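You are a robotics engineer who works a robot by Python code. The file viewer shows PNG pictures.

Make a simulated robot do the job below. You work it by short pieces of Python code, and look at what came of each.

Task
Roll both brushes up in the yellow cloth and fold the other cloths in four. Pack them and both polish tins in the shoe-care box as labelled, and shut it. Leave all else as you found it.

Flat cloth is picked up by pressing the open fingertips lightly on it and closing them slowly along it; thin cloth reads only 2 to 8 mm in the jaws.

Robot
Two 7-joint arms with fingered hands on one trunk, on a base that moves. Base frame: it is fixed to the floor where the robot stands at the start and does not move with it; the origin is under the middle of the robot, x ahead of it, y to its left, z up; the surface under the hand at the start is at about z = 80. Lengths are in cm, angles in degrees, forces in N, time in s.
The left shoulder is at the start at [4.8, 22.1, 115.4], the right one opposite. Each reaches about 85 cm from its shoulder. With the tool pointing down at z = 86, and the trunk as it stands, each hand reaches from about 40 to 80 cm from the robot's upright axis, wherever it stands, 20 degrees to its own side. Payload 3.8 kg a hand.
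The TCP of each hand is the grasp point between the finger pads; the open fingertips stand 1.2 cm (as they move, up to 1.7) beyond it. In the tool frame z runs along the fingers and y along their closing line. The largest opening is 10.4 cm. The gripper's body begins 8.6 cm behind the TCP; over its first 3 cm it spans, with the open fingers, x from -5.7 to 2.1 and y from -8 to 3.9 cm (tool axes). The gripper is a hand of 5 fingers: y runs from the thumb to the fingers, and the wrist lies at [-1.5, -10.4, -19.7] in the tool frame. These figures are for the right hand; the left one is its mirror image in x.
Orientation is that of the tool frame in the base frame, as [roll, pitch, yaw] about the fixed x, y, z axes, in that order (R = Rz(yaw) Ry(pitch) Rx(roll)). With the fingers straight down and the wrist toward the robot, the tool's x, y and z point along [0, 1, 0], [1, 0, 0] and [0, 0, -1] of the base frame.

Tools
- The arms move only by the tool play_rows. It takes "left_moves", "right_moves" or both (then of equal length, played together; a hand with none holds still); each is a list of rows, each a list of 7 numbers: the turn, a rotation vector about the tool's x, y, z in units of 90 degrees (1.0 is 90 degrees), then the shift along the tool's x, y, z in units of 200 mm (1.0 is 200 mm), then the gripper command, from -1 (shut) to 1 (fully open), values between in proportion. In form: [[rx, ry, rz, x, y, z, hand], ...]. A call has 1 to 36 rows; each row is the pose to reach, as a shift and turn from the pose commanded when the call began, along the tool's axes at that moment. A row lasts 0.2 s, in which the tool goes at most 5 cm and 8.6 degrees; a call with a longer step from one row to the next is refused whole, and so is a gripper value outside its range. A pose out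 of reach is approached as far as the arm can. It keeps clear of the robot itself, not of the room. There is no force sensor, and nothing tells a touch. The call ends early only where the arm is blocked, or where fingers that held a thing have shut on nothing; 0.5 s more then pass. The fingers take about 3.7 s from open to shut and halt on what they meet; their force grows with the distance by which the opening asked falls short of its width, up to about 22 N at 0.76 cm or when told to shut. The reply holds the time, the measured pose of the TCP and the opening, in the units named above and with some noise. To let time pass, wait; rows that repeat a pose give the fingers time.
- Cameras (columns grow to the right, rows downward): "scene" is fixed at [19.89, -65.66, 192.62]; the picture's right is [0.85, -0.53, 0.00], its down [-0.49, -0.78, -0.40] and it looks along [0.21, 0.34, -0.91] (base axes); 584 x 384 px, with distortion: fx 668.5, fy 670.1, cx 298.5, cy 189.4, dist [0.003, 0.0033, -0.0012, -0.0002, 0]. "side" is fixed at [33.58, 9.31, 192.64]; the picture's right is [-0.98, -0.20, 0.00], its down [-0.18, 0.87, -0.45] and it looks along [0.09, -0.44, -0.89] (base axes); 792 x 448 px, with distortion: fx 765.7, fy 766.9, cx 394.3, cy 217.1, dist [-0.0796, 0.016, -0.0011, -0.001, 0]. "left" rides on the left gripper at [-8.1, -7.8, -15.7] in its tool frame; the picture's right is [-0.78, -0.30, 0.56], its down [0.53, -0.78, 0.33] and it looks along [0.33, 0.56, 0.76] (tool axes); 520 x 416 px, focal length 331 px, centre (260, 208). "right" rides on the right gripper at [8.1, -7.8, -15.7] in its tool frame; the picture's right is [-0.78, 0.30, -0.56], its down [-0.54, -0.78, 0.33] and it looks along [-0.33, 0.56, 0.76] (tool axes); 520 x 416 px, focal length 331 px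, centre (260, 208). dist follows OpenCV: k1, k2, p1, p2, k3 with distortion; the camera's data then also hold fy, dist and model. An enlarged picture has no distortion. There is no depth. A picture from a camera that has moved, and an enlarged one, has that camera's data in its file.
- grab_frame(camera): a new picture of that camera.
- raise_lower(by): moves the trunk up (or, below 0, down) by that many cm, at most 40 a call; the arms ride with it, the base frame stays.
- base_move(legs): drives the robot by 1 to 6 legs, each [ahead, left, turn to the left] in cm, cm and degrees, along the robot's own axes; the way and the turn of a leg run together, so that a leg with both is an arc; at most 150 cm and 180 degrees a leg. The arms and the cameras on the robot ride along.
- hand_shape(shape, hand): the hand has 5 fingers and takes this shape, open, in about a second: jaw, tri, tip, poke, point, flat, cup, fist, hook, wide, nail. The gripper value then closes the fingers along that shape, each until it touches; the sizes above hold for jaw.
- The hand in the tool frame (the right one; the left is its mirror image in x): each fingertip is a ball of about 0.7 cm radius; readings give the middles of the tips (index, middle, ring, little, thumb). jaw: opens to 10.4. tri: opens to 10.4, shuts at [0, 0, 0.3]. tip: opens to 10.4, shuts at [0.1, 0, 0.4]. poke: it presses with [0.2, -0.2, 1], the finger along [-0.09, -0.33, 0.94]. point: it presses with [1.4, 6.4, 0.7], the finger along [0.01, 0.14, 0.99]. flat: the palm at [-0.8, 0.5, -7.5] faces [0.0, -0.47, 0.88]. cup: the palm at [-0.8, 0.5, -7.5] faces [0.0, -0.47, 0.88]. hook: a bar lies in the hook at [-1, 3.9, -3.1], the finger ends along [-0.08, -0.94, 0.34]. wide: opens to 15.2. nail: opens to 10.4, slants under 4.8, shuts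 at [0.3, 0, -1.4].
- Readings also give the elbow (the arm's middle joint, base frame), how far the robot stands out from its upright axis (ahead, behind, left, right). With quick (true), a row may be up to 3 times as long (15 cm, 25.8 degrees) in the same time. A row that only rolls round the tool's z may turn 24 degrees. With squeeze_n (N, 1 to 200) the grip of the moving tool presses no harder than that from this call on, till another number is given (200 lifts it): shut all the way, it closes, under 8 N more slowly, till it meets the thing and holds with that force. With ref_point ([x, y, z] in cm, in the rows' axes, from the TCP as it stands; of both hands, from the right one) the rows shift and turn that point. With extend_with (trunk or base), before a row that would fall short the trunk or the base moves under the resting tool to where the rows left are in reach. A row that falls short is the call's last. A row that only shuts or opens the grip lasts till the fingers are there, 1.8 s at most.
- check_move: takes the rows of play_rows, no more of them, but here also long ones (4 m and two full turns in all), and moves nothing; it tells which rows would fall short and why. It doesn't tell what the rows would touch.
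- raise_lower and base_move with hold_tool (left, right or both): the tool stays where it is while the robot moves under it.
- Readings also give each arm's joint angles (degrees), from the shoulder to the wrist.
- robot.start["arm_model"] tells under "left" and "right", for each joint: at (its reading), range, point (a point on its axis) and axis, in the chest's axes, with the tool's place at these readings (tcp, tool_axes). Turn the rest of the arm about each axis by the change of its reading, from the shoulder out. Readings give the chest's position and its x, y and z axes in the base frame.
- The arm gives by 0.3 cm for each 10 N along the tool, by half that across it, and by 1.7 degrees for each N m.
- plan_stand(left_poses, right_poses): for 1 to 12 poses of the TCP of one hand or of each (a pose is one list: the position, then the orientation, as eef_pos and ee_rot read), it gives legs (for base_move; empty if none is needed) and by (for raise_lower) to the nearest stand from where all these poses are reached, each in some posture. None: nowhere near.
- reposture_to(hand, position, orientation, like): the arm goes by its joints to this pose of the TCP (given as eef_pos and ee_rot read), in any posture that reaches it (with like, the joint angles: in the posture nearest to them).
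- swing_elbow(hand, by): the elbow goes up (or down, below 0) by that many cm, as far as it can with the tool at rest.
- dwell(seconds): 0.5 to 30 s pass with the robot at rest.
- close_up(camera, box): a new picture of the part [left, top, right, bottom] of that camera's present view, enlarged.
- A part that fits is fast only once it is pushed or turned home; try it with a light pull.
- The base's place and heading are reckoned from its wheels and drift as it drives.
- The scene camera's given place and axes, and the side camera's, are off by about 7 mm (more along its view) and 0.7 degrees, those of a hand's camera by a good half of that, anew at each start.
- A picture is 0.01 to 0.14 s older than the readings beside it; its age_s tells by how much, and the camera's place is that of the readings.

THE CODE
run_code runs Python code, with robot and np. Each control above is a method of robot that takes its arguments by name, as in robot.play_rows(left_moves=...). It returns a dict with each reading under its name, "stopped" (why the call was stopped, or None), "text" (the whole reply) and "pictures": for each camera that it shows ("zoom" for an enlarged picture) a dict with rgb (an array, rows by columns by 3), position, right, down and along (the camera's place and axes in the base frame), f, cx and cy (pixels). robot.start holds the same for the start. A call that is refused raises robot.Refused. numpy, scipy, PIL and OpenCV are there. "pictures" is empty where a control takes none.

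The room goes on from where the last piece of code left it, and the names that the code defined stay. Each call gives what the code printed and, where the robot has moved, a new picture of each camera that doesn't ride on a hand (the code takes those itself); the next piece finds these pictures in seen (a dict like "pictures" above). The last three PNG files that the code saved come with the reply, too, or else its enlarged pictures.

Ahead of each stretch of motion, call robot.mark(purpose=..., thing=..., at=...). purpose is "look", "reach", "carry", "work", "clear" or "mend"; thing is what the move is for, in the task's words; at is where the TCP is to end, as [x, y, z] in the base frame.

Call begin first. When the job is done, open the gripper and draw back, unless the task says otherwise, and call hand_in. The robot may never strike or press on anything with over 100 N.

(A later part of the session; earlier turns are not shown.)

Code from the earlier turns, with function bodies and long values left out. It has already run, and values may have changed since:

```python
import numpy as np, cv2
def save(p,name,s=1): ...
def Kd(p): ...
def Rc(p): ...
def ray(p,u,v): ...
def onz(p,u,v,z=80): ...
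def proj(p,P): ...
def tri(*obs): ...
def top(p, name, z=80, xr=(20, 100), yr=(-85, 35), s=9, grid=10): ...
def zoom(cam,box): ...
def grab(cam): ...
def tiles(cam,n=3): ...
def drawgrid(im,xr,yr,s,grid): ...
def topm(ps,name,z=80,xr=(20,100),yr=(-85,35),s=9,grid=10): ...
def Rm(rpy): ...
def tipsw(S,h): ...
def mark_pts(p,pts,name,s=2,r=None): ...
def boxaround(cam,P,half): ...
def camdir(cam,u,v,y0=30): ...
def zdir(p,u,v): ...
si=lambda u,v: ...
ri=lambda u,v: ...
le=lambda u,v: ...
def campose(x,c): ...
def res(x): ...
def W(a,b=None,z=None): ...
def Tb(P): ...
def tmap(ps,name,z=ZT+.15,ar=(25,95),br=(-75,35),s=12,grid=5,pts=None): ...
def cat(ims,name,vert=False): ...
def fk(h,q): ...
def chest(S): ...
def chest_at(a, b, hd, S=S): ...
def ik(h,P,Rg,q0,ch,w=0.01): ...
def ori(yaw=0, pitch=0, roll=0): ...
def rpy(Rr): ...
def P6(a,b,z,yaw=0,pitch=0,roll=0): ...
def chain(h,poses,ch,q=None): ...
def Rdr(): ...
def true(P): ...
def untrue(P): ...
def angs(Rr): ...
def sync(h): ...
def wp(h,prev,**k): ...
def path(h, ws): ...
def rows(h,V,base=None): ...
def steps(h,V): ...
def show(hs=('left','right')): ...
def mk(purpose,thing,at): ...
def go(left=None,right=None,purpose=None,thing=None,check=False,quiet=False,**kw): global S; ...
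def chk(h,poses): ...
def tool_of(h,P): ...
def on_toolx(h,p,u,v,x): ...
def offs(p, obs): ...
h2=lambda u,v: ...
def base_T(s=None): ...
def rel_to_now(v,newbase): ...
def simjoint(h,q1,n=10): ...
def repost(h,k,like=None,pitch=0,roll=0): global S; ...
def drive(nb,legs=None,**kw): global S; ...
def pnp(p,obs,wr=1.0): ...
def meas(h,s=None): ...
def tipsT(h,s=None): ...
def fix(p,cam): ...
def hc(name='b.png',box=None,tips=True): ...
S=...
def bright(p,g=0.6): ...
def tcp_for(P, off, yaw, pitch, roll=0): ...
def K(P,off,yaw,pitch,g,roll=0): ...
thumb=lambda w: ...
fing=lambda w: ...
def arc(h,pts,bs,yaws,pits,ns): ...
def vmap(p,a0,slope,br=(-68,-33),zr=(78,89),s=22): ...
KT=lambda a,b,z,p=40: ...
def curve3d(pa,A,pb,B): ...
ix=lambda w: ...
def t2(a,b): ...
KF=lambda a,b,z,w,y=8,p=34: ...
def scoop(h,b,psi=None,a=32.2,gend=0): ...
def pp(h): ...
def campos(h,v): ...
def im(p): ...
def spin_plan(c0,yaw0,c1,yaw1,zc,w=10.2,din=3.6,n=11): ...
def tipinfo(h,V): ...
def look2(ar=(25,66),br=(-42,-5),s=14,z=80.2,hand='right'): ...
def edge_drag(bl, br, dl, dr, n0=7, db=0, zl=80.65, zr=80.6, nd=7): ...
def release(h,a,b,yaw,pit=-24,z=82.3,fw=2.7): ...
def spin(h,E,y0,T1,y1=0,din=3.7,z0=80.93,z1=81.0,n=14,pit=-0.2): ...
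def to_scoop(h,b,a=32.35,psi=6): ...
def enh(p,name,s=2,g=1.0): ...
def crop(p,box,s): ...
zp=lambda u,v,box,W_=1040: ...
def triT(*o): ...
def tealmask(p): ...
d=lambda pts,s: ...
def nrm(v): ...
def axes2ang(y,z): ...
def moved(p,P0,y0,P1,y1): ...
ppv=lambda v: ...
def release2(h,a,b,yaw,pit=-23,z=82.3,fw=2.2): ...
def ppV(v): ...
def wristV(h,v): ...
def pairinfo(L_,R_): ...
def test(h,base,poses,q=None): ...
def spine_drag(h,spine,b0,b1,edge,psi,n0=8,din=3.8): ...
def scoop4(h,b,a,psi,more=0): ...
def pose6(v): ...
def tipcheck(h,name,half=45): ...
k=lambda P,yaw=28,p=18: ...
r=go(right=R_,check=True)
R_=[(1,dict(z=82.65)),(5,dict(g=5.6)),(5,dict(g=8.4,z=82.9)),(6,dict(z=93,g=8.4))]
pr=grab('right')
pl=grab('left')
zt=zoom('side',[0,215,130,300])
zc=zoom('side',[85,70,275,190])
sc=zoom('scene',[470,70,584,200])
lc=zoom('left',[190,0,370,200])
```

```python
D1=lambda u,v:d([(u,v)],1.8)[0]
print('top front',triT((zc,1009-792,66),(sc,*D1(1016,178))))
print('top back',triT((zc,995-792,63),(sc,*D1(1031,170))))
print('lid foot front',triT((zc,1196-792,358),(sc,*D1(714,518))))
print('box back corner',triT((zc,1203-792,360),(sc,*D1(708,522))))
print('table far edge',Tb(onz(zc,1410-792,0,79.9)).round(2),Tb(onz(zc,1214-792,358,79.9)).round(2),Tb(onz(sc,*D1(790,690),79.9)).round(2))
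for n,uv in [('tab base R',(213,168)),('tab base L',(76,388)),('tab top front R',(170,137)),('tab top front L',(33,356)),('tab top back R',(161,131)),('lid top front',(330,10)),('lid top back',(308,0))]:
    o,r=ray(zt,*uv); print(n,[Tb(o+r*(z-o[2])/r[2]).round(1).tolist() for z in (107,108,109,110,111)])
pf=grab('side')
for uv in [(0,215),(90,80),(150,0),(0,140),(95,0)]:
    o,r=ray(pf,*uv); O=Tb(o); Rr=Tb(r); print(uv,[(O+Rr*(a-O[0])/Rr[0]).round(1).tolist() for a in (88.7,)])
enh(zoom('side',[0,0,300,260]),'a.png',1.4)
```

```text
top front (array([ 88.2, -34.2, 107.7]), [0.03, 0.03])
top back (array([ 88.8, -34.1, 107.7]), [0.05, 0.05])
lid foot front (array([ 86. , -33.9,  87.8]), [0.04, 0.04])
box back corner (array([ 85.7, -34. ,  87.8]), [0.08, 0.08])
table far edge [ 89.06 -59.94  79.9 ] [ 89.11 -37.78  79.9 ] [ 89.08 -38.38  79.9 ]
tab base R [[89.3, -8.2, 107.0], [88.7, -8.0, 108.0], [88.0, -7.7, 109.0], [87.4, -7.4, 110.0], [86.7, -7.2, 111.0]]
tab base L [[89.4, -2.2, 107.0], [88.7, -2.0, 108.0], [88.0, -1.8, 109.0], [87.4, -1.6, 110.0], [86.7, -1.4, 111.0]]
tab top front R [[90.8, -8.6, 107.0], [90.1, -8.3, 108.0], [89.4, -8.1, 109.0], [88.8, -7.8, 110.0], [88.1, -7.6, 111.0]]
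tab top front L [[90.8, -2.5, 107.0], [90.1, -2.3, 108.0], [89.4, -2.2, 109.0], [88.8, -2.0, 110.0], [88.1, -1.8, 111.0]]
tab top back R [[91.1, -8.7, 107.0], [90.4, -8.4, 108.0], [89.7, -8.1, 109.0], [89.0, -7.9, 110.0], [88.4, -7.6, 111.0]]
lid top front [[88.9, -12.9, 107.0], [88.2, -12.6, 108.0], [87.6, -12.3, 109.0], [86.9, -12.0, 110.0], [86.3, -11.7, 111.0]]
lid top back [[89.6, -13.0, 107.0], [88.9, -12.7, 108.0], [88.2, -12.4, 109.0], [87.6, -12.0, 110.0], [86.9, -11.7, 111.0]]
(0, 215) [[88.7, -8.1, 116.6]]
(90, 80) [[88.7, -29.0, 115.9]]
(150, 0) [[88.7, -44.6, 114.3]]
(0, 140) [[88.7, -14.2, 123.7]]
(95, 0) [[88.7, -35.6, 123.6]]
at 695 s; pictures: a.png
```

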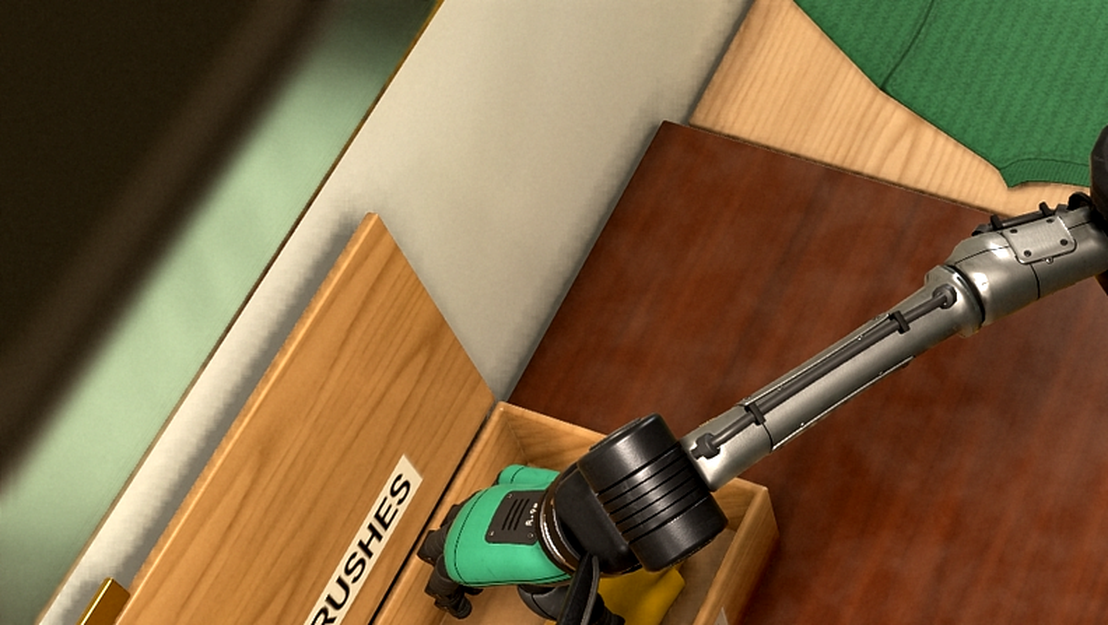

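```python
def fakecam(h,v):
    R_m=ori(*v[3:6]); sg=1 if h=='right' else -1
    return dict(position=W(campos(h,np.array(v,float))),right=R_m@np.array([-.78,.30*sg,-.56*sg]),down=R_m@np.array([-.54*sg,-.78,.33]),along=R_m@np.array([-.33*sg,.56,.76]),f=331,cx=260,cy=208)
for h,v in [('right',(32.5,-24.6,81.6,-2,40,0)),('right',(49.8,10.2,100.3,8,36,0)),('right',(29.8,10.6,77.4,8,40,0)),('left',(47,1,99.3,-3,28,0))]:
    c=fakecam(h,v)
    for a in (88,70):
        P=W(np.array([[a,-5,z] for z in (110,120,130,140,150)]))-c['position']
        print(h,a,np.round(np.c_[260+331*P@c['right']/(P@c['along']),208+331*P@c['down']/(P@c['along'])]).tolist())
R_=[(6,dict(a=75,b=-13,z=102.5,yaw=3,pitch=18,g=5.5)),(6,K((82,-6,111.8),fing(2.4),4,38,2.4)),(5,K((87.3,-4.3,112.6),fing(1.5),2,45,1.5))]
r=go(right=R_,check=True); print(tipinfo('right',path('right',R_)))
```

```text
right 88 [[222.0, -93.0], [259.0, -152.0], [299.0, -216.0], [343.0, -286.0], [390.0, -362.0]]
right 70 [[230.0, -156.0], [284.0, -244.0], [344.0, -344.0], [412.0, -457.0], [490.0, -587.0]]
right 88 [[373.0, 159.0], [419.0, 110.0], [470.0, 56.0], [528.0, -5.0], [593.0, -74.0]]
right 70 [[419.0, 193.0], [491.0, 124.0], [575.0, 42.0], [676.0, -55.0], [798.0, -172.0]]
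right 88 [[407.0, 68.0], [442.0, 27.0], [479.0, -17.0], [519.0, -64.0], [562.0, -115.0]]
right 70 [[457.0, 57.0], [506.0, 2.0], [559.0, -59.0], [618.0, -125.0], [682.0, -198.0]]
left 88 [[234.0, 19.0], [185.0, -47.0], [125.0, -127.0], [52.0, -225.0], [-40.0, -348.0]]
left 70 [[230.0, 21.0], [153.0, -81.0], [50.0, -218.0], [-94.0, -407.0], [-309.0, -691.0]]
17 {'right': (np.float64(2.38), np.float64(3.79))} every row is in reach
right fingertips at the last pose, as now bent (base frame): [[87.4, -16.8, 114.6], [87.2, -18.5, 114.6], [86.9, -20.1, 115.0], [85.7, -21.5, 116.0], [80.3, -16.7, 107.7]]
[[69.5, 93.5, 79.1, 93.7], [69.9, 94.8, 79.0, 95.3], [70.3, 96.3, 78.9, 97.3], [70.7, 97.9, 78.7, 99.4], [71.2, 99.6, 78.5, 101.4], [71.7, 101.1, 78.4, 103.2], [72.5, 102.6, 78.5, 104.9], [73.5, 104.3, 78.9, 106.7], [74.8, 106.1, 79.5, 108.5], [76.2, 107.6, 80.3, 110.0], [77.6, 108.8, 81.1, 111.2], [78.9, 109.5, 82.0, 111.8], [80.2, 109.8, 83.0, 112.1], [81.7, 110.1, 84.3, 112.3], [83.1, 110.3, 85.6, 112.4], [84.3, 110.5, 86.6, 112.5], [85.1, 110.6, 87.3, 112.6]]
at 695 s; pictures: scene, side
```

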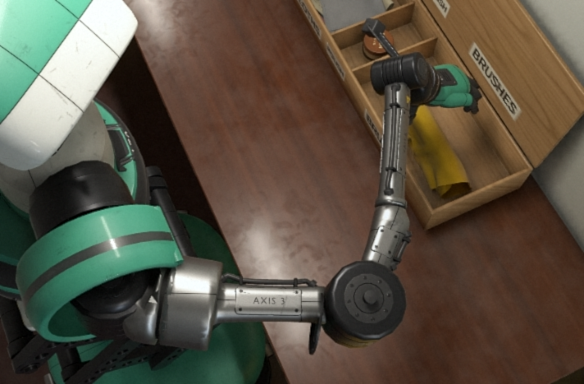

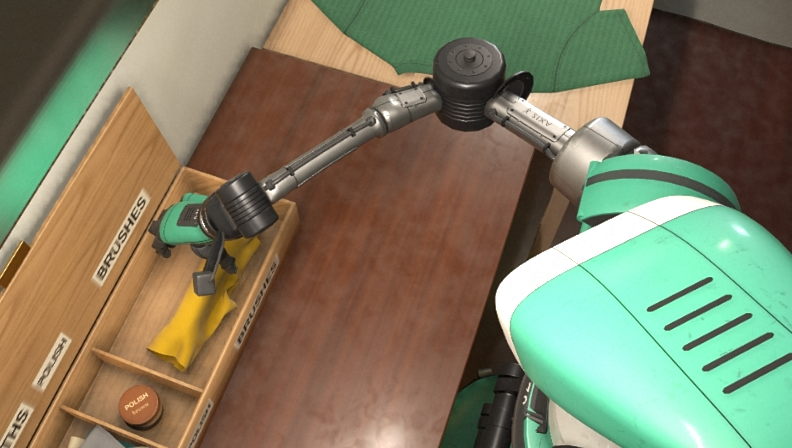

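```python
R_[-1]=(5,K((86.9,-4.3,112.4),fing(1.5),2,45,1.5))
go(right=R_,purpose='reach',thing='brass tab of the box lid')
print(tipsT('right').round(2))
zr=zoom('right',[170,190,370,350]); zt=zoom('side',[0,205,130,290])
mark_pts(zr,W(np.vstack([tipsT('right')[[0,4]]])),'a.png',s=2,r=.7); mark_pts(zt,W(tipsT('right')),'b.png',s=1,r=.7); enh(grab('right'),'c.png',1.5)
```

```text
right meas [ 85.53  -4.34 111.63   2.3   44.9   -0.28] w 1.8 cmd [ 85.56  -4.35 111.66   2.    45.     0.     1.5 ] q [ 97  10 -85  75  10 -63  80]
[[ 86.74  -3.73 112.45]
 [ 86.72  -5.39 112.37]
 [ 86.76  -7.09 112.8 ]
 [ 86.05  -8.49 113.8 ]
 [ 84.81  -4.41 110.64]]
at 699 s; pictures: scene, side, a.png, b.png, c.png
```

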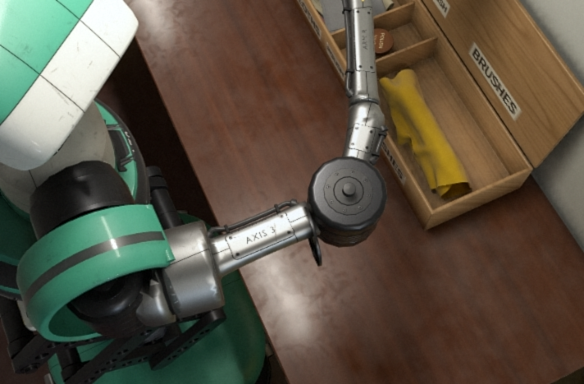

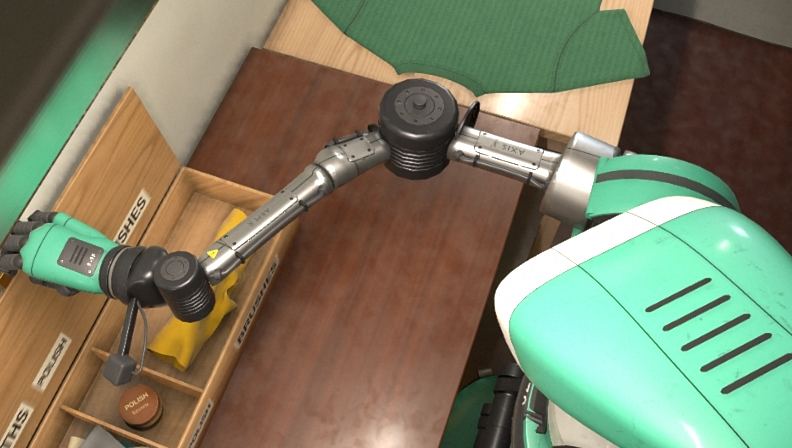

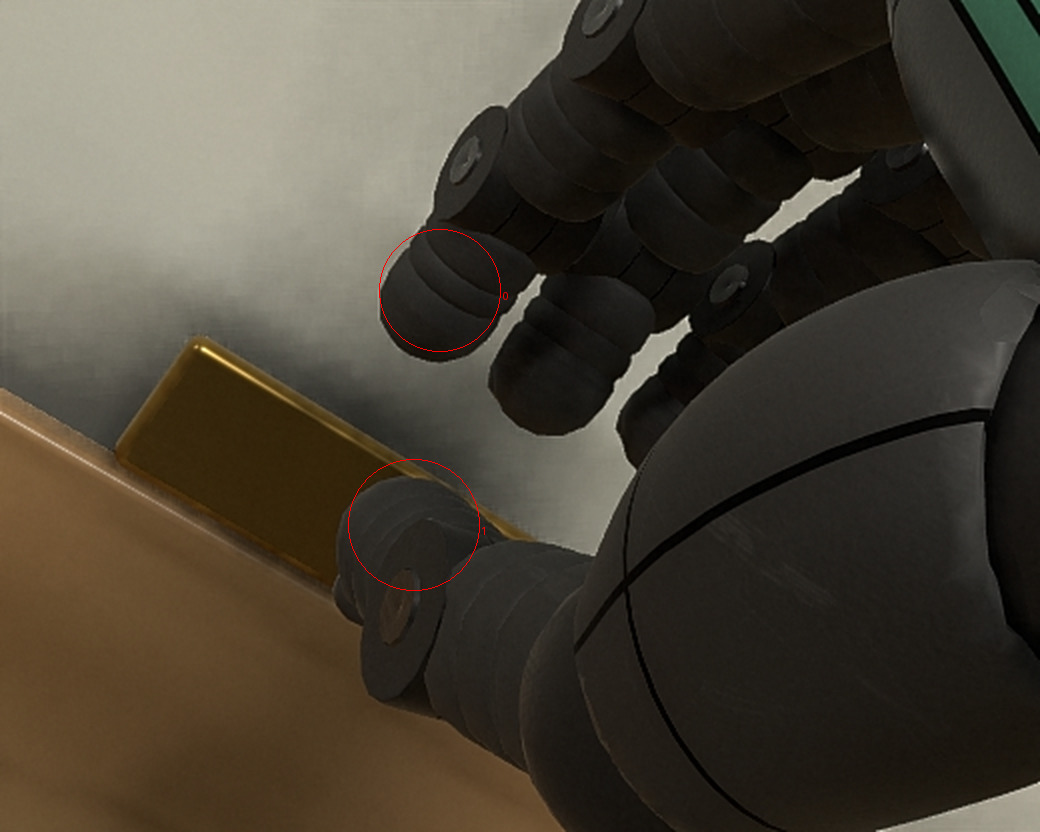

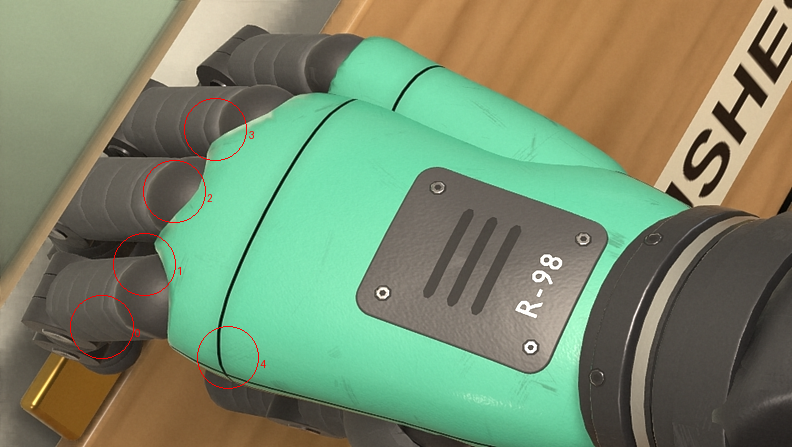

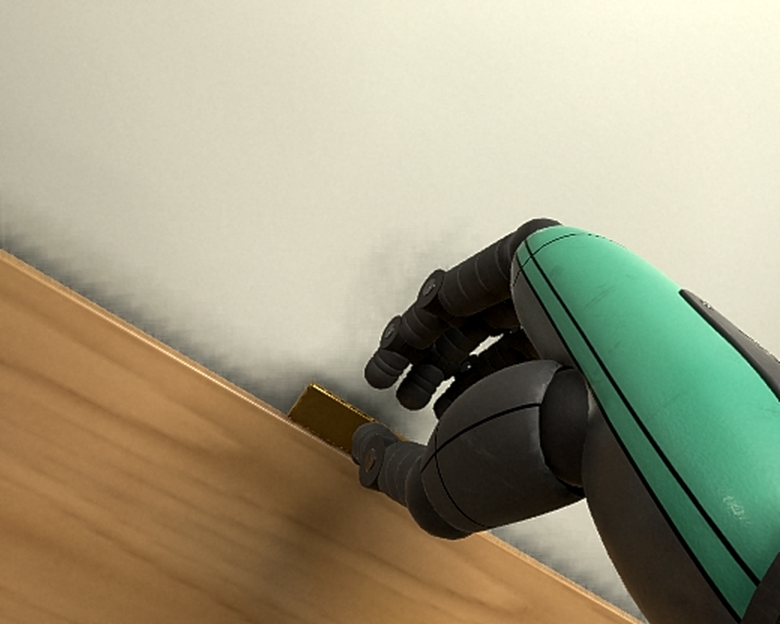

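```python
print(triT((zr,*d([(203,343)],2)[0]),(zt,33,405)))
print(triT((zr,*d([(120,455)],2)[0]),(zt,76,437)))
for uv in [(203,340),(380,445),(535,540),(0,400),(120,455)]:
    o,r=ray(zr,*d([uv],2)[0]); O=Tb(o); Rr=Tb(r); print(uv,[(O+Rr*(a-O[0])/Rr[0]).round(2).tolist() for a in (88.3,89)])
o,r=ray(zr,*d([(440,301)],2)[0]); O=Tb(o); Rr=Tb(r); print('index',(O+Rr*(86.74-O[0])/Rr[0]).round(2))
print('light table far edge',Tb(onz(zoom('side',[0,0,300,260]),720/1.4,62/1.4,76)).round(2))
```

```text
(array([ 89. ,  -2.3, 109.6]), [0.2, 0.2])
(array([ 88.8,  -2.3, 107.8]), [0.2, 0.2])
(203, 340) [[88.3, -2.3, 109.87], [89.0, -2.5, 109.61]]
(380, 445) [[88.3, -5.01, 109.9], [89.0, -5.31, 109.64]]
(535, 540) [[88.3, -7.6, 109.9], [89.0, -7.99, 109.63]]
(0, 400) [[88.3, -0.72, 107.87], [89.0, -0.86, 107.53]]
(120, 455) [[88.3, -2.35, 108.02], [89.0, -2.55, 107.7]]
index [ 86.74  -3.82 112.34]
light table far edge [ 88.84 -75.4   76.  ]
at 699 s; pictures: 1184_zoom.png
```

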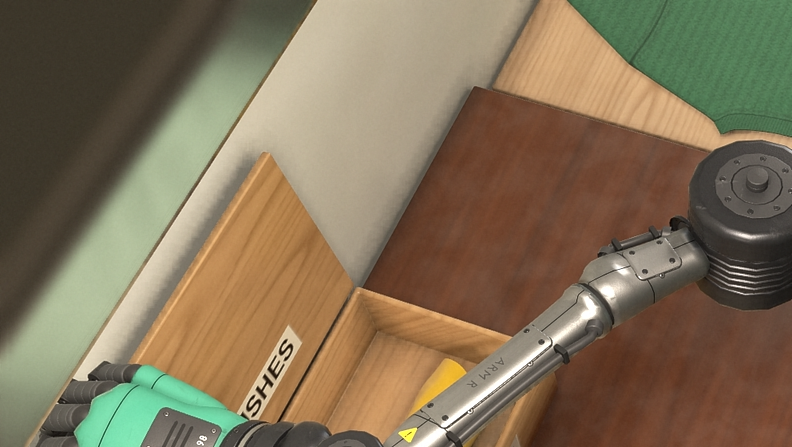

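```python
k=lambda a,z,p=45,w=1.7:K((a,-4.6,z),fing(w),0,p,w)
go(right=[(4,k(89.1,111.3)),(3,k(89.3,110.15))],purpose='reach',thing='brass tab of the box lid')
print(tipsT('right').round(2),S['right_fingertips'])
zr=zoom('right',[200,210,340,322]); enh(zr,'a.png',2,0.7); enh(zoom('side',[0,225,90,295]),'b.png',1.2,0.7)
```

```text
right meas [ 87.76  -4.5  109.46  -0.3   45.1    0.28] w 1.68 cmd [ 87.89  -4.6  109.34   0.    45.     0.     1.7 ] q [ 95   6 -85  67   6 -61  82]
[[ 89.13  -3.85 110.22]
 [ 89.22  -5.54 110.39]
 [ 88.88  -7.31 110.62]
 [ 88.11  -8.69 111.6 ]
 [ 86.82  -4.48 108.08]] [[0.65, 1.5, 0.43], [-1.04, 1.69, 0.38], [-2.8, 1.62, -0.03], [-4.18, 1.78, -1.27], [0.01, -1.64, 0.31]]
at 701 s; pictures: scene, side, a.png, b.png
```

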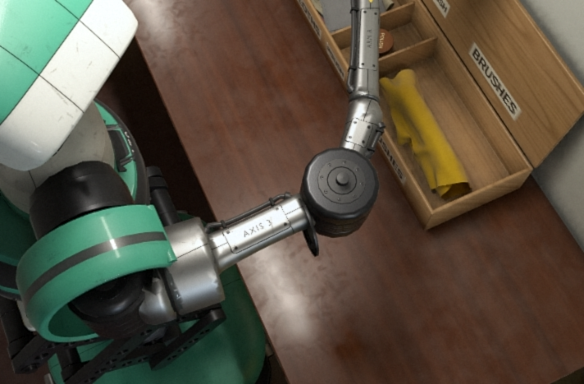

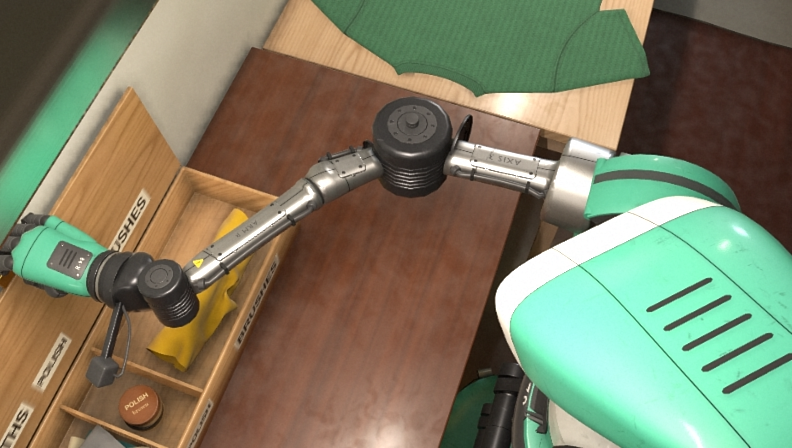

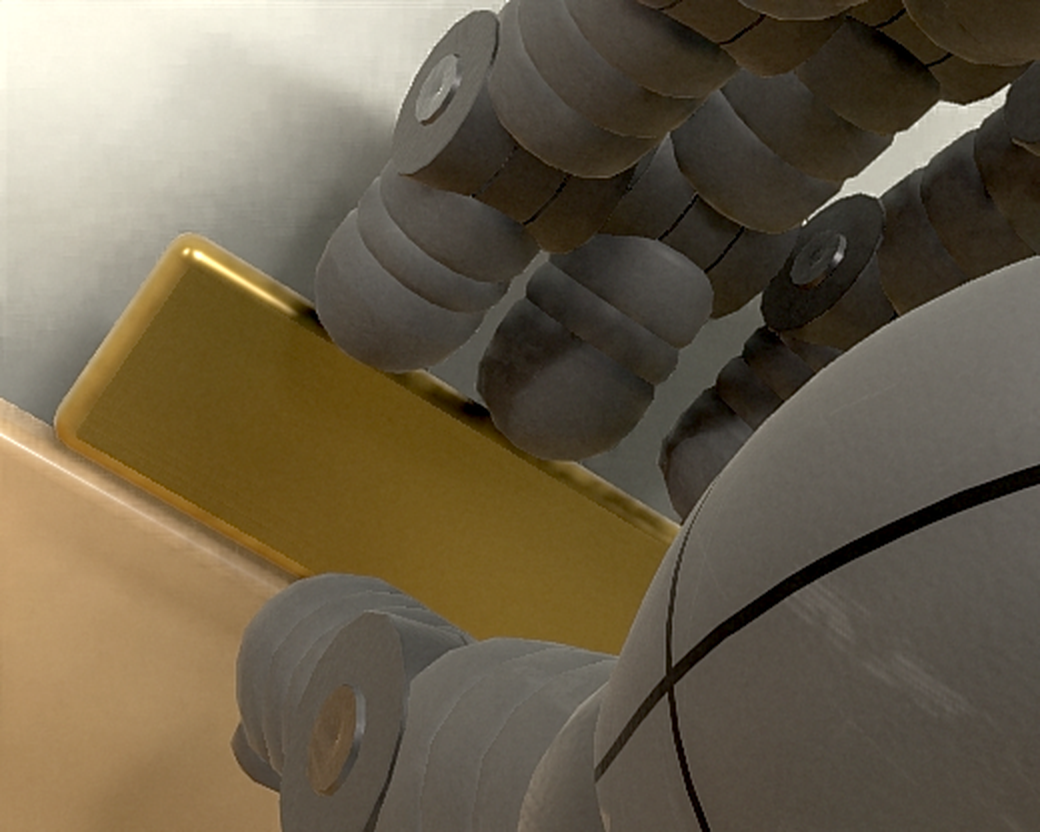

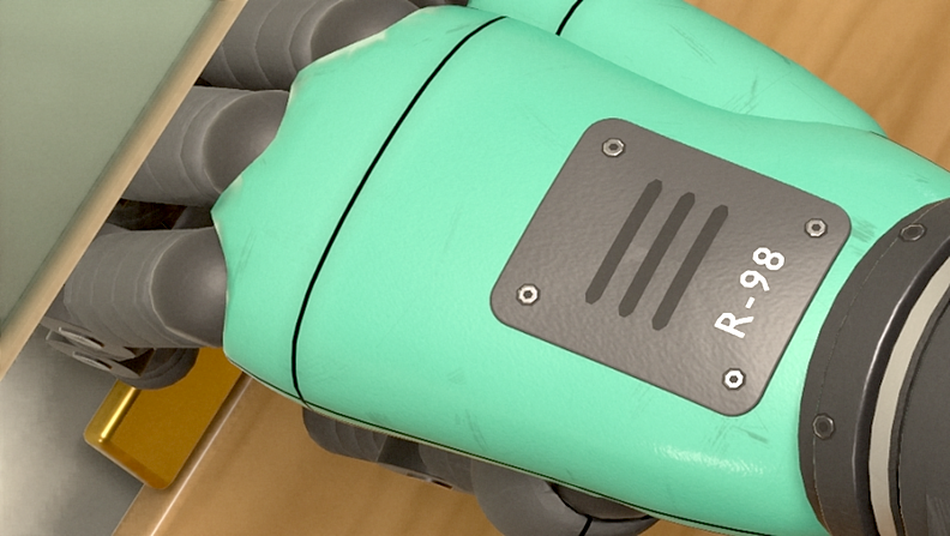

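```python
go(right=[(2,k(89.0,110.1)),(4,k(86.3,110.3)),(4,k(83.6,110.15))],purpose='work',thing='shut the box lid')
print(tipsT('right').round(2),S['right_fingertips'])
zr=zoom('right',[200,210,340,322]); enh(zr,'a.png',2,0.7); enh(zoom('side',[0,225,120,315]),'b.png',1.2,0.7)
sc=zoom('scene',[470,70,584,200]); zc=zoom('side',[85,70,275,190]); cat([enh(sc,None,1.15),enh(zc,None,1)],'c.png')
```

```text
right meas [ 82.16  -4.52 109.4   -0.3   45.     0.42] w 1.68 cmd [ 82.19  -4.6  109.34   0.    45.     0.     1.7 ] q [ 94  13 -85  84   6 -71  84]
[[ 83.53  -3.88 110.16]
 [ 83.46  -5.61 110.18]
 [ 83.29  -7.33 110.55]
 [ 82.52  -8.71 111.53]
 [ 81.22  -4.5  108.02]] [[0.65, 1.5, 0.43], [-1.08, 1.47, 0.36], [-2.8, 1.62, -0.03], [-4.18, 1.78, -1.27], [0.01, -1.64, 0.31]]
at 703 s; pictures: scene, side, a.png, b.png, c.png
```

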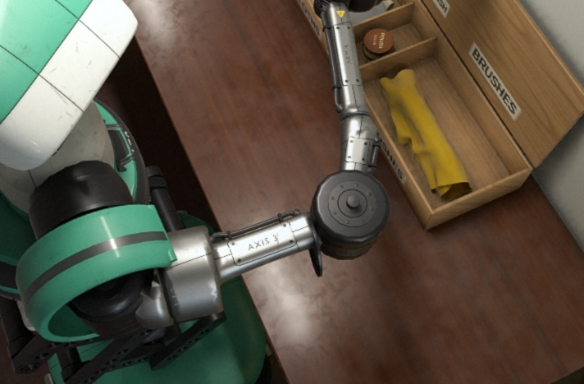

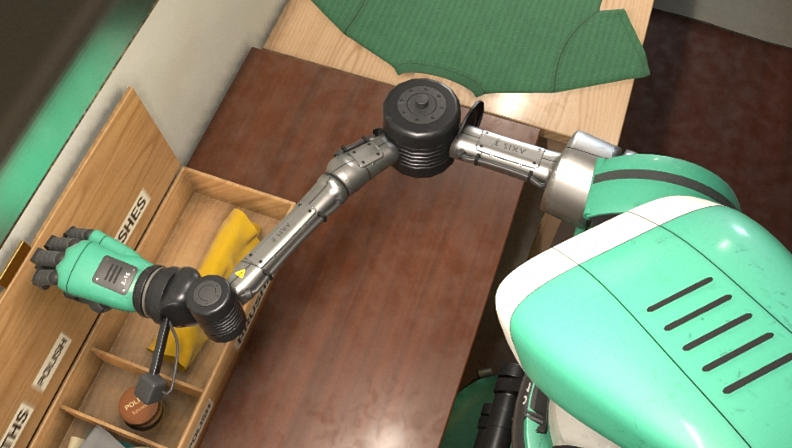

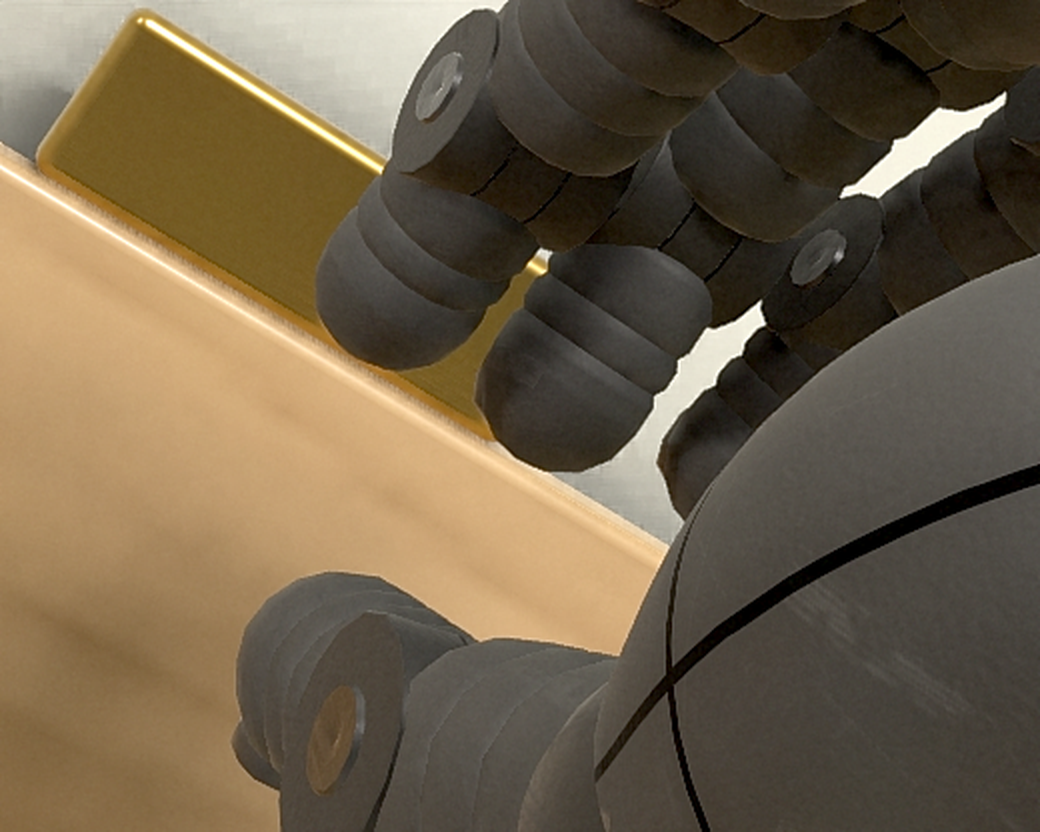

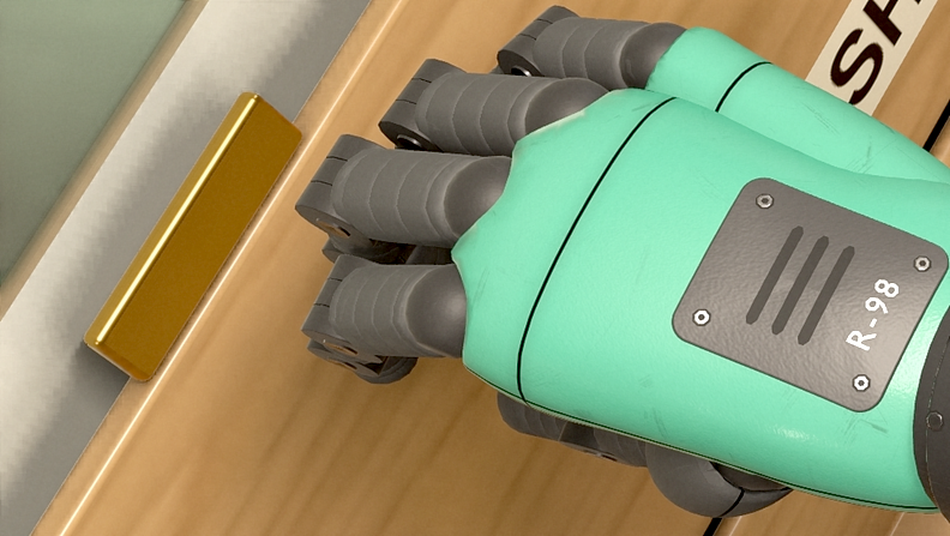

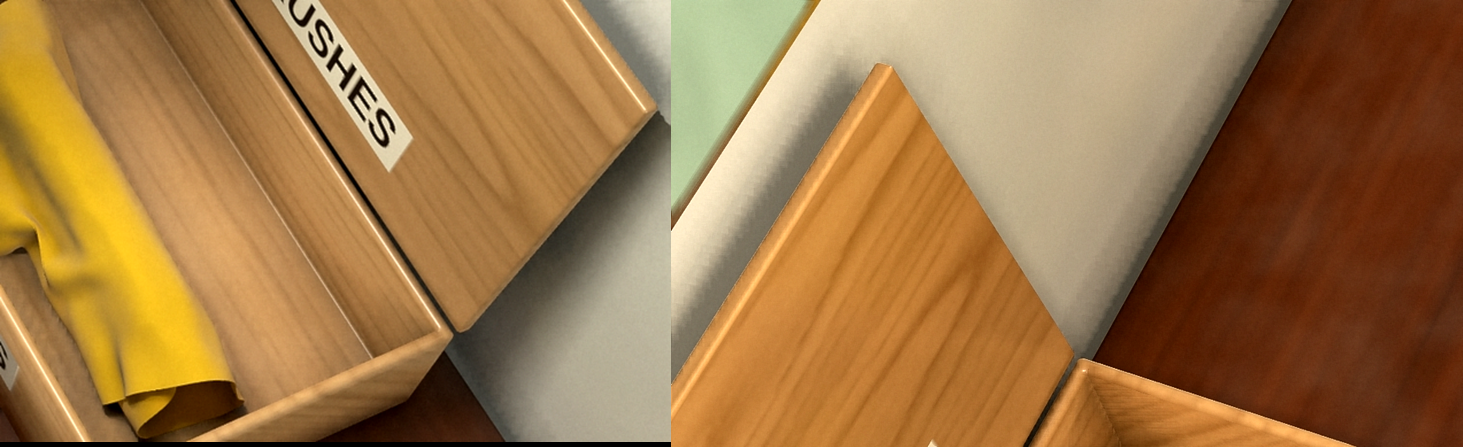

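```python
k=lambda a,b,z,p=45,w=2.4:K((a,b,z),fing(w),0,p,w)
R_=[(5,k(86.8,-11.3,110.4)),(3,k(89.55,-11.5,109.3)),(4,k(89.65,-11.5,107.9))]
r=go(right=R_,check=True)
if 'every row' in r['text']:
    go(right=R_,purpose='mend',thing='top edge of the box lid')
    print(tipsT('right').round(2),S['right_fingertips'])
    zr=zoom('right',[190,200,330,312]); enh(zr,'a.png',2,0.7); enh(zoom('side',[0,195,120,285]),'b.png',1.2,0.7)
    sc=zoom('scene',[470,70,584,200]); zc=zoom('side',[85,70,275,190]); cat([enh(sc,None,1.15),enh(zc,None,1)],'c.png')
```

```text
12 {'right': (np.float64(1.94), np.float64(0.0))} every row is in reach
right fingertips at the last pose, as now bent (base frame): [[86.1, -24.0, 107.2], [85.9, -25.7, 107.2], [85.5, -27.3, 107.6], [84.6, -28.6, 108.6], [83.8, -24.3, 105.1]]
right meas [ 87.78 -11.41 107.1   -0.3   45.3    0.28] w 2.43 cmd [ 88.   -11.5  106.84   0.    45.     0.     2.4 ] q [ 92  19 -86  77   4 -58  84]
[[ 89.49 -10.86 108.2 ]
 [ 89.34 -12.5  108.21]
 [ 89.05 -14.24 108.43]
 [ 88.32 -15.68 109.4 ]
 [ 86.51 -11.43 105.48]] [[0.56, 1.98, 0.44], [-1.08, 1.89, 0.33], [-2.82, 1.85, -0.03], [-4.26, 2.03, -1.24], [-0.03, -2.04, 0.24]]
at 706 s; pictures: scene, side, a.png, b.png, c.png
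```

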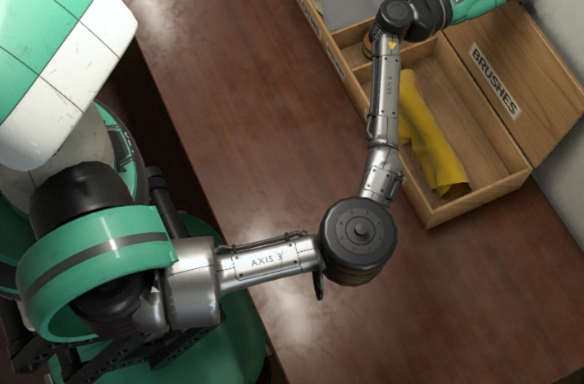

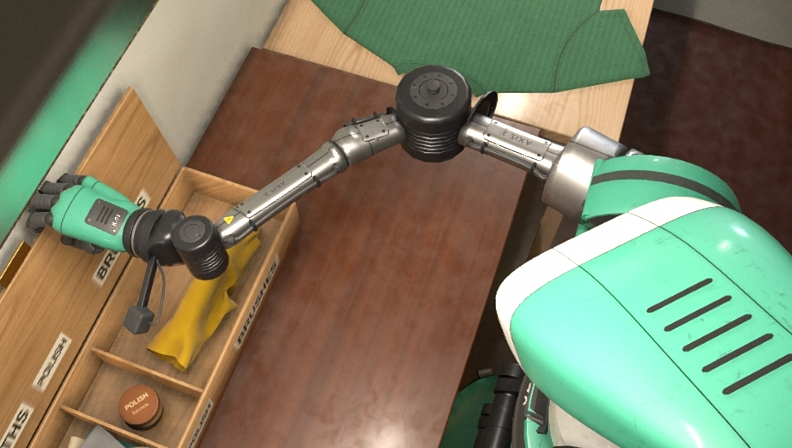

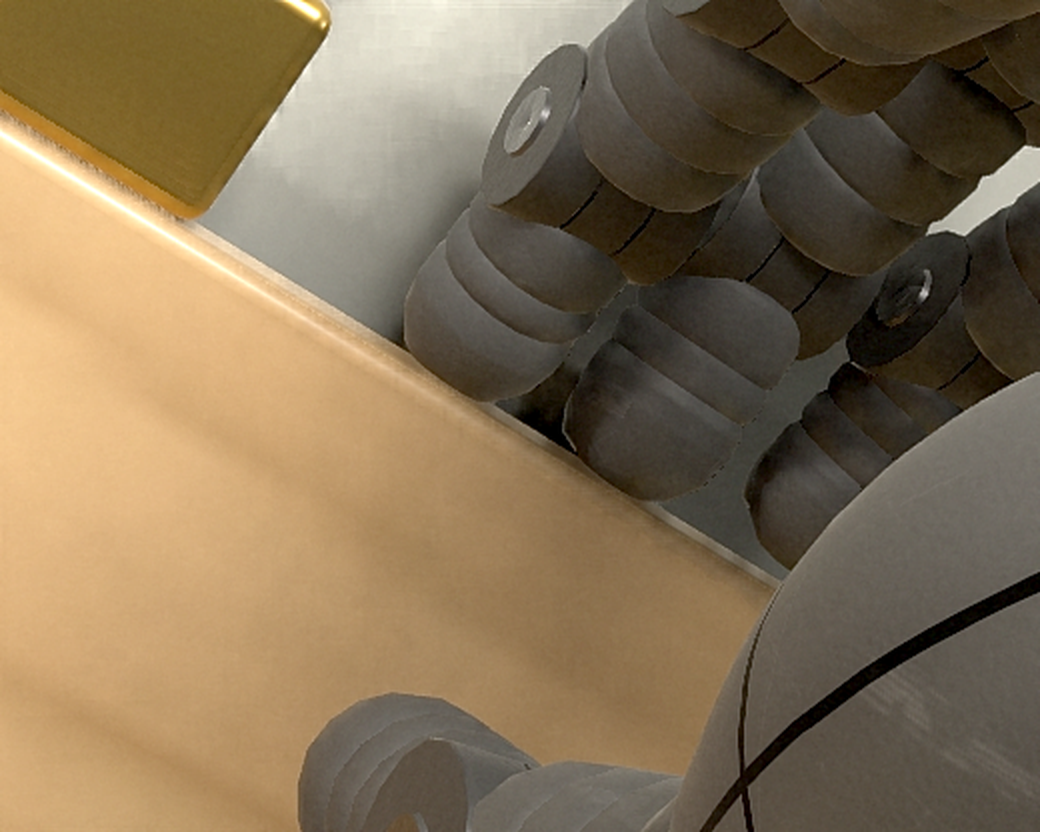

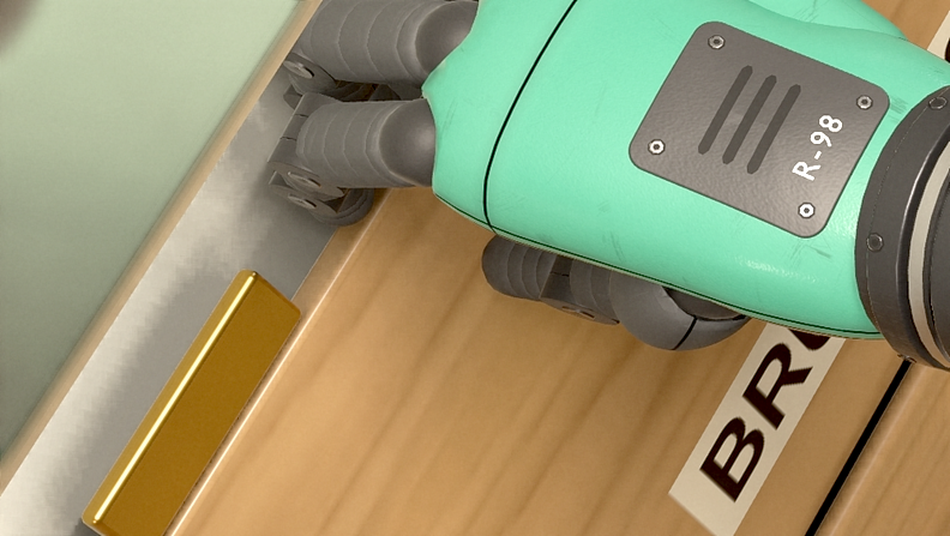

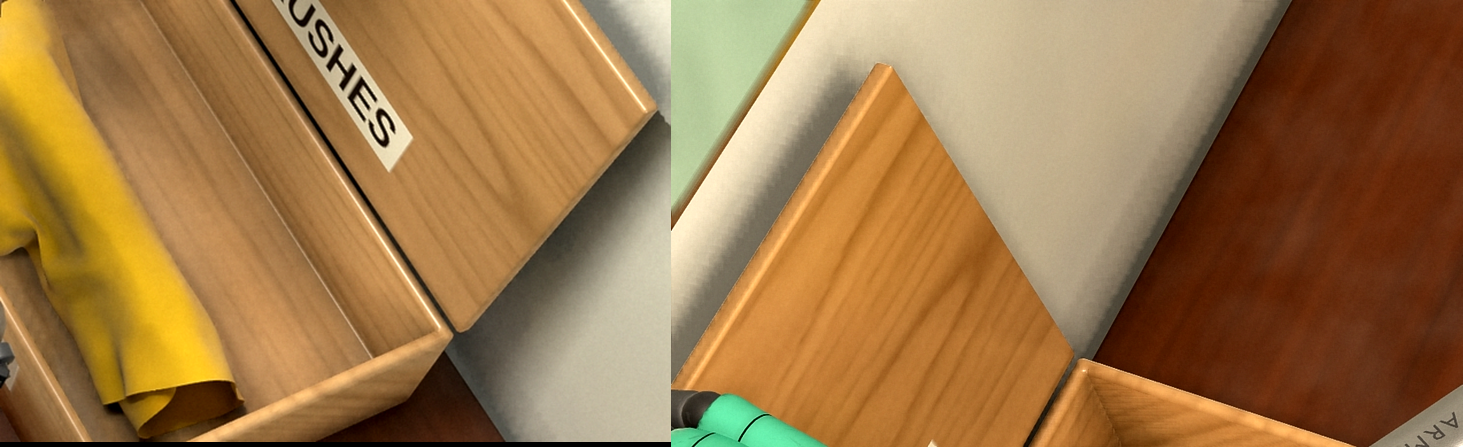

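```python
go(right=[(3,k(88.3,-11.5,107.9)),(6,k(84.2,-11.5,107.9))],purpose='work',thing='shut the box lid')
print(tipsT('right').round(2),S['right_fingertips'])
zr=zoom('right',[170,200,350,344]); enh(zr,'a.png',2,0.7); enh(zoom('side',[0,195,160,315]),'b.png',1.2,0.7)
sc=zoom('scene',[470,70,584,200]); zc=zoom('side',[85,70,275,190]); cat([enh(sc,None,1.15),enh(zc,None,1)],'c.png')
```

```text
right meas [ 82.45 -11.36 107.21   0.1   45.4   -0.14] w 2.25 cmd [ 82.55 -11.5  106.84   0.    45.     0.     2.4 ] q [ 92  25 -86  92   3 -68  85]
[[ 84.01 -10.72 108.17]
 [ 84.01 -12.6  108.27]
 [ 83.88 -14.23 108.67]
 [ 82.99 -15.61 109.53]
 [ 81.19 -11.39 105.59]] [[0.64, 1.78, 0.44], [-1.24, 1.85, 0.37], [-2.87, 2.04, 0.0], [-4.26, 2.03, -1.24], [-0.03, -2.04, 0.24]]
at 708 s; pictures: scene, side, a.png, b.png, c.png
```

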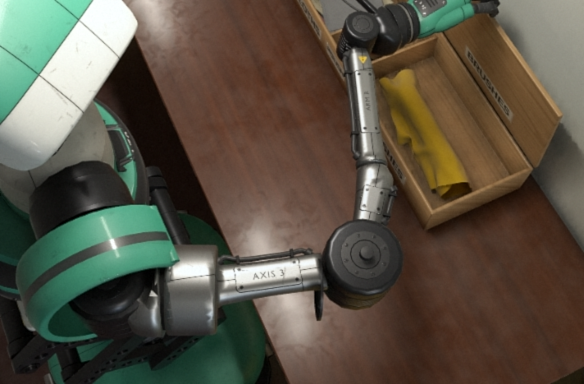

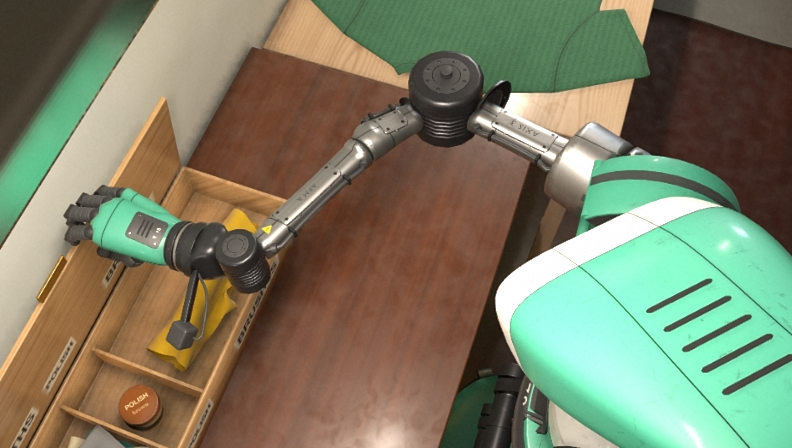

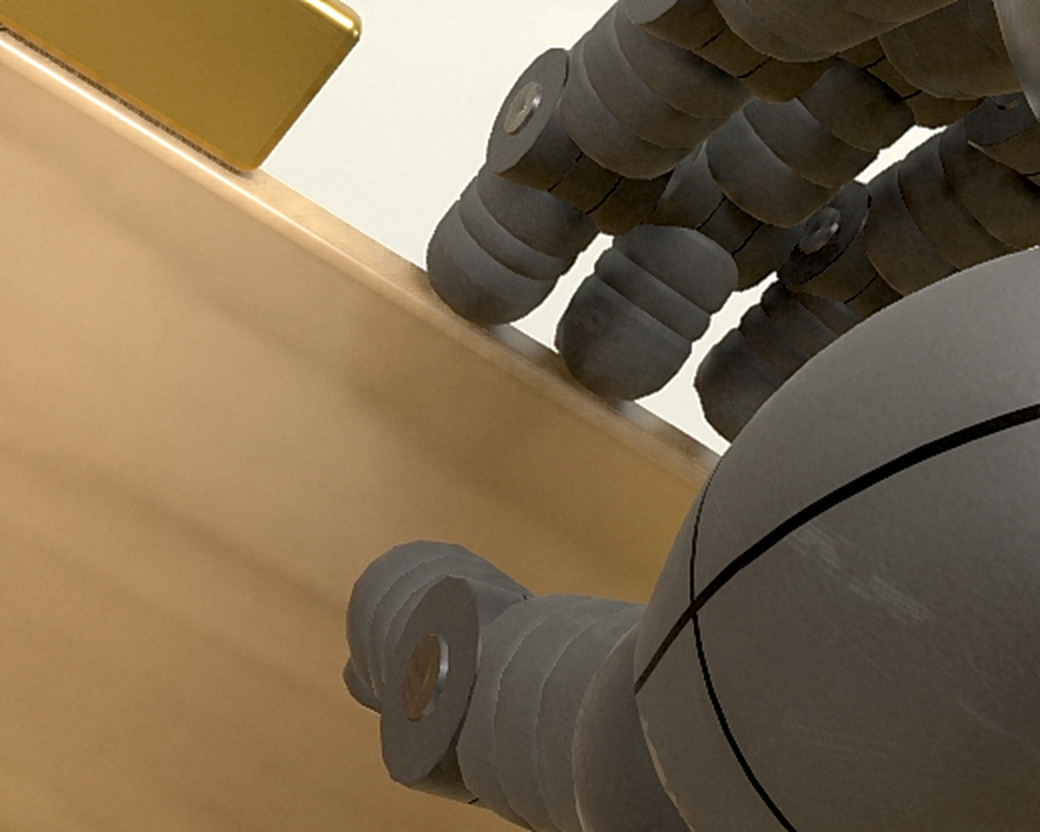

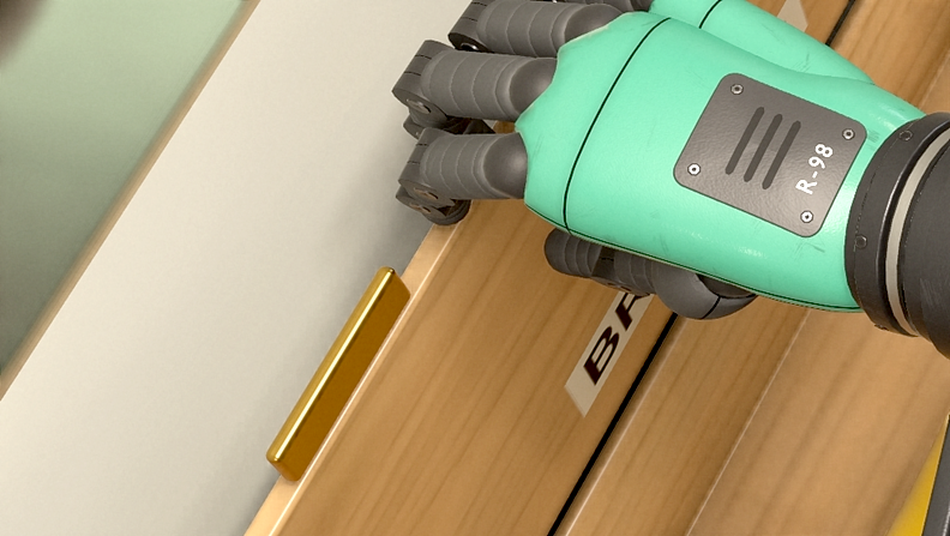

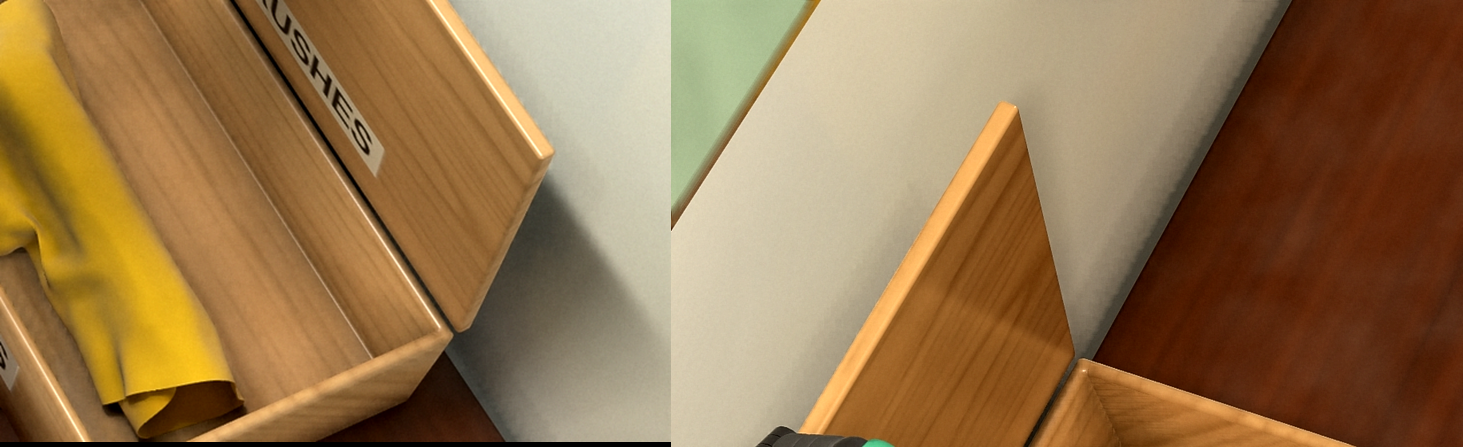

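```python
print(triT((zc,1017-671,106),(sc,*d([(541,159)],1.15)[0])))
HG=np.array([86.1,87.8])
def lidT(th,r,b,p,w=1.7,n=-0.75):
    t=np.radians(th); P=HG+r*np.array([-np.sin(t),np.cos(t)])+n*np.array([np.cos(t),np.sin(t)])
    return K((P[0],b,P[1]),thumb(w),0,p,w)
R_=[(2,k(84.5,-11.5,108.9,44,2.2)),(3,k(85.8,-11.5,108.3,36,2.0)),(3,lidT(8,18.0,-11.5,28,1.8))]+[(3,lidT(th,18.2,-11.5,p)) for th,p in ((16,31),(26,35),(36,40),(45,43))]
print(tipinfo('right',path('right',R_)))
r=go(right=R_,check=True)
if 'every row' in r['text']:
    go(right=R_,purpose='work',thing='shut the box lid')
    print(S['right_fingertips'])
    zr=zoom('right',[130,170,370,362]); enh(zr,'a.png',2,0.7)
    sc=zoom('scene',[400,70,584,240]); zc=zoom('side',[130,70,320,220]); cat([enh(sc,None,1.15),enh(zc,None,1)],'c.png')
```

```text
(array([ 82.7, -34.1, 107.8]), [0.02, 0.02])
[[81.5, 105.8, 84.3, 108.4], [81.8, 106.4, 84.5, 108.9], [82.2, 106.4, 84.9, 108.8], [82.7, 106.4, 85.5, 108.6], [82.9, 106.3, 85.8, 108.3], [82.9, 106.1, 85.8, 107.9], [82.9, 105.8, 85.8, 107.3], [82.9, 105.5, 85.8, 107.0], [82.4, 105.4, 85.3, 106.8], [81.4, 105.3, 84.3, 106.7], [80.4, 105.1, 83.2, 106.6], [79.4, 104.8, 82.2, 106.4], [78.4, 104.3, 81.1, 106.0], [77.4, 103.8, 80.1, 105.6], [76.5, 103.3, 79.2, 105.1], [75.6, 102.7, 78.2, 104.6], [74.8, 102.1, 77.3, 104.0], [73.9, 101.3, 76.4, 103.4], [73.2, 100.6, 75.6, 102.7], [72.7, 100.1, 75.1, 102.2]]
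20 {'right': (np.float64(1.13), np.float64(3.26))} every row is in reach
right fingertips at the last pose, as now bent (base frame): [[72.2, -22.2, 102.0], [72.0, -24.0, 102.0], [71.6, -25.6, 102.4], [70.7, -26.9, 103.4], [69.3, -22.5, 99.5]]
right meas [ 73.64 -11.45 101.46   0.1   42.9   -0.  ] w 1.77 cmd [ 73.69 -11.5  101.47   0.    43.     0.     1.7 ] q [ 88  31 -91 111  -1 -80  91]
[[0.55, 1.49, 0.41], [-1.11, 1.6, 0.42], [-2.71, 1.64, 0.0], [-4.37, 1.77, -1.25], [-0.03, -1.72, 0.32]]
at 713 s; pictures: scene, side, a.png, c.png
```

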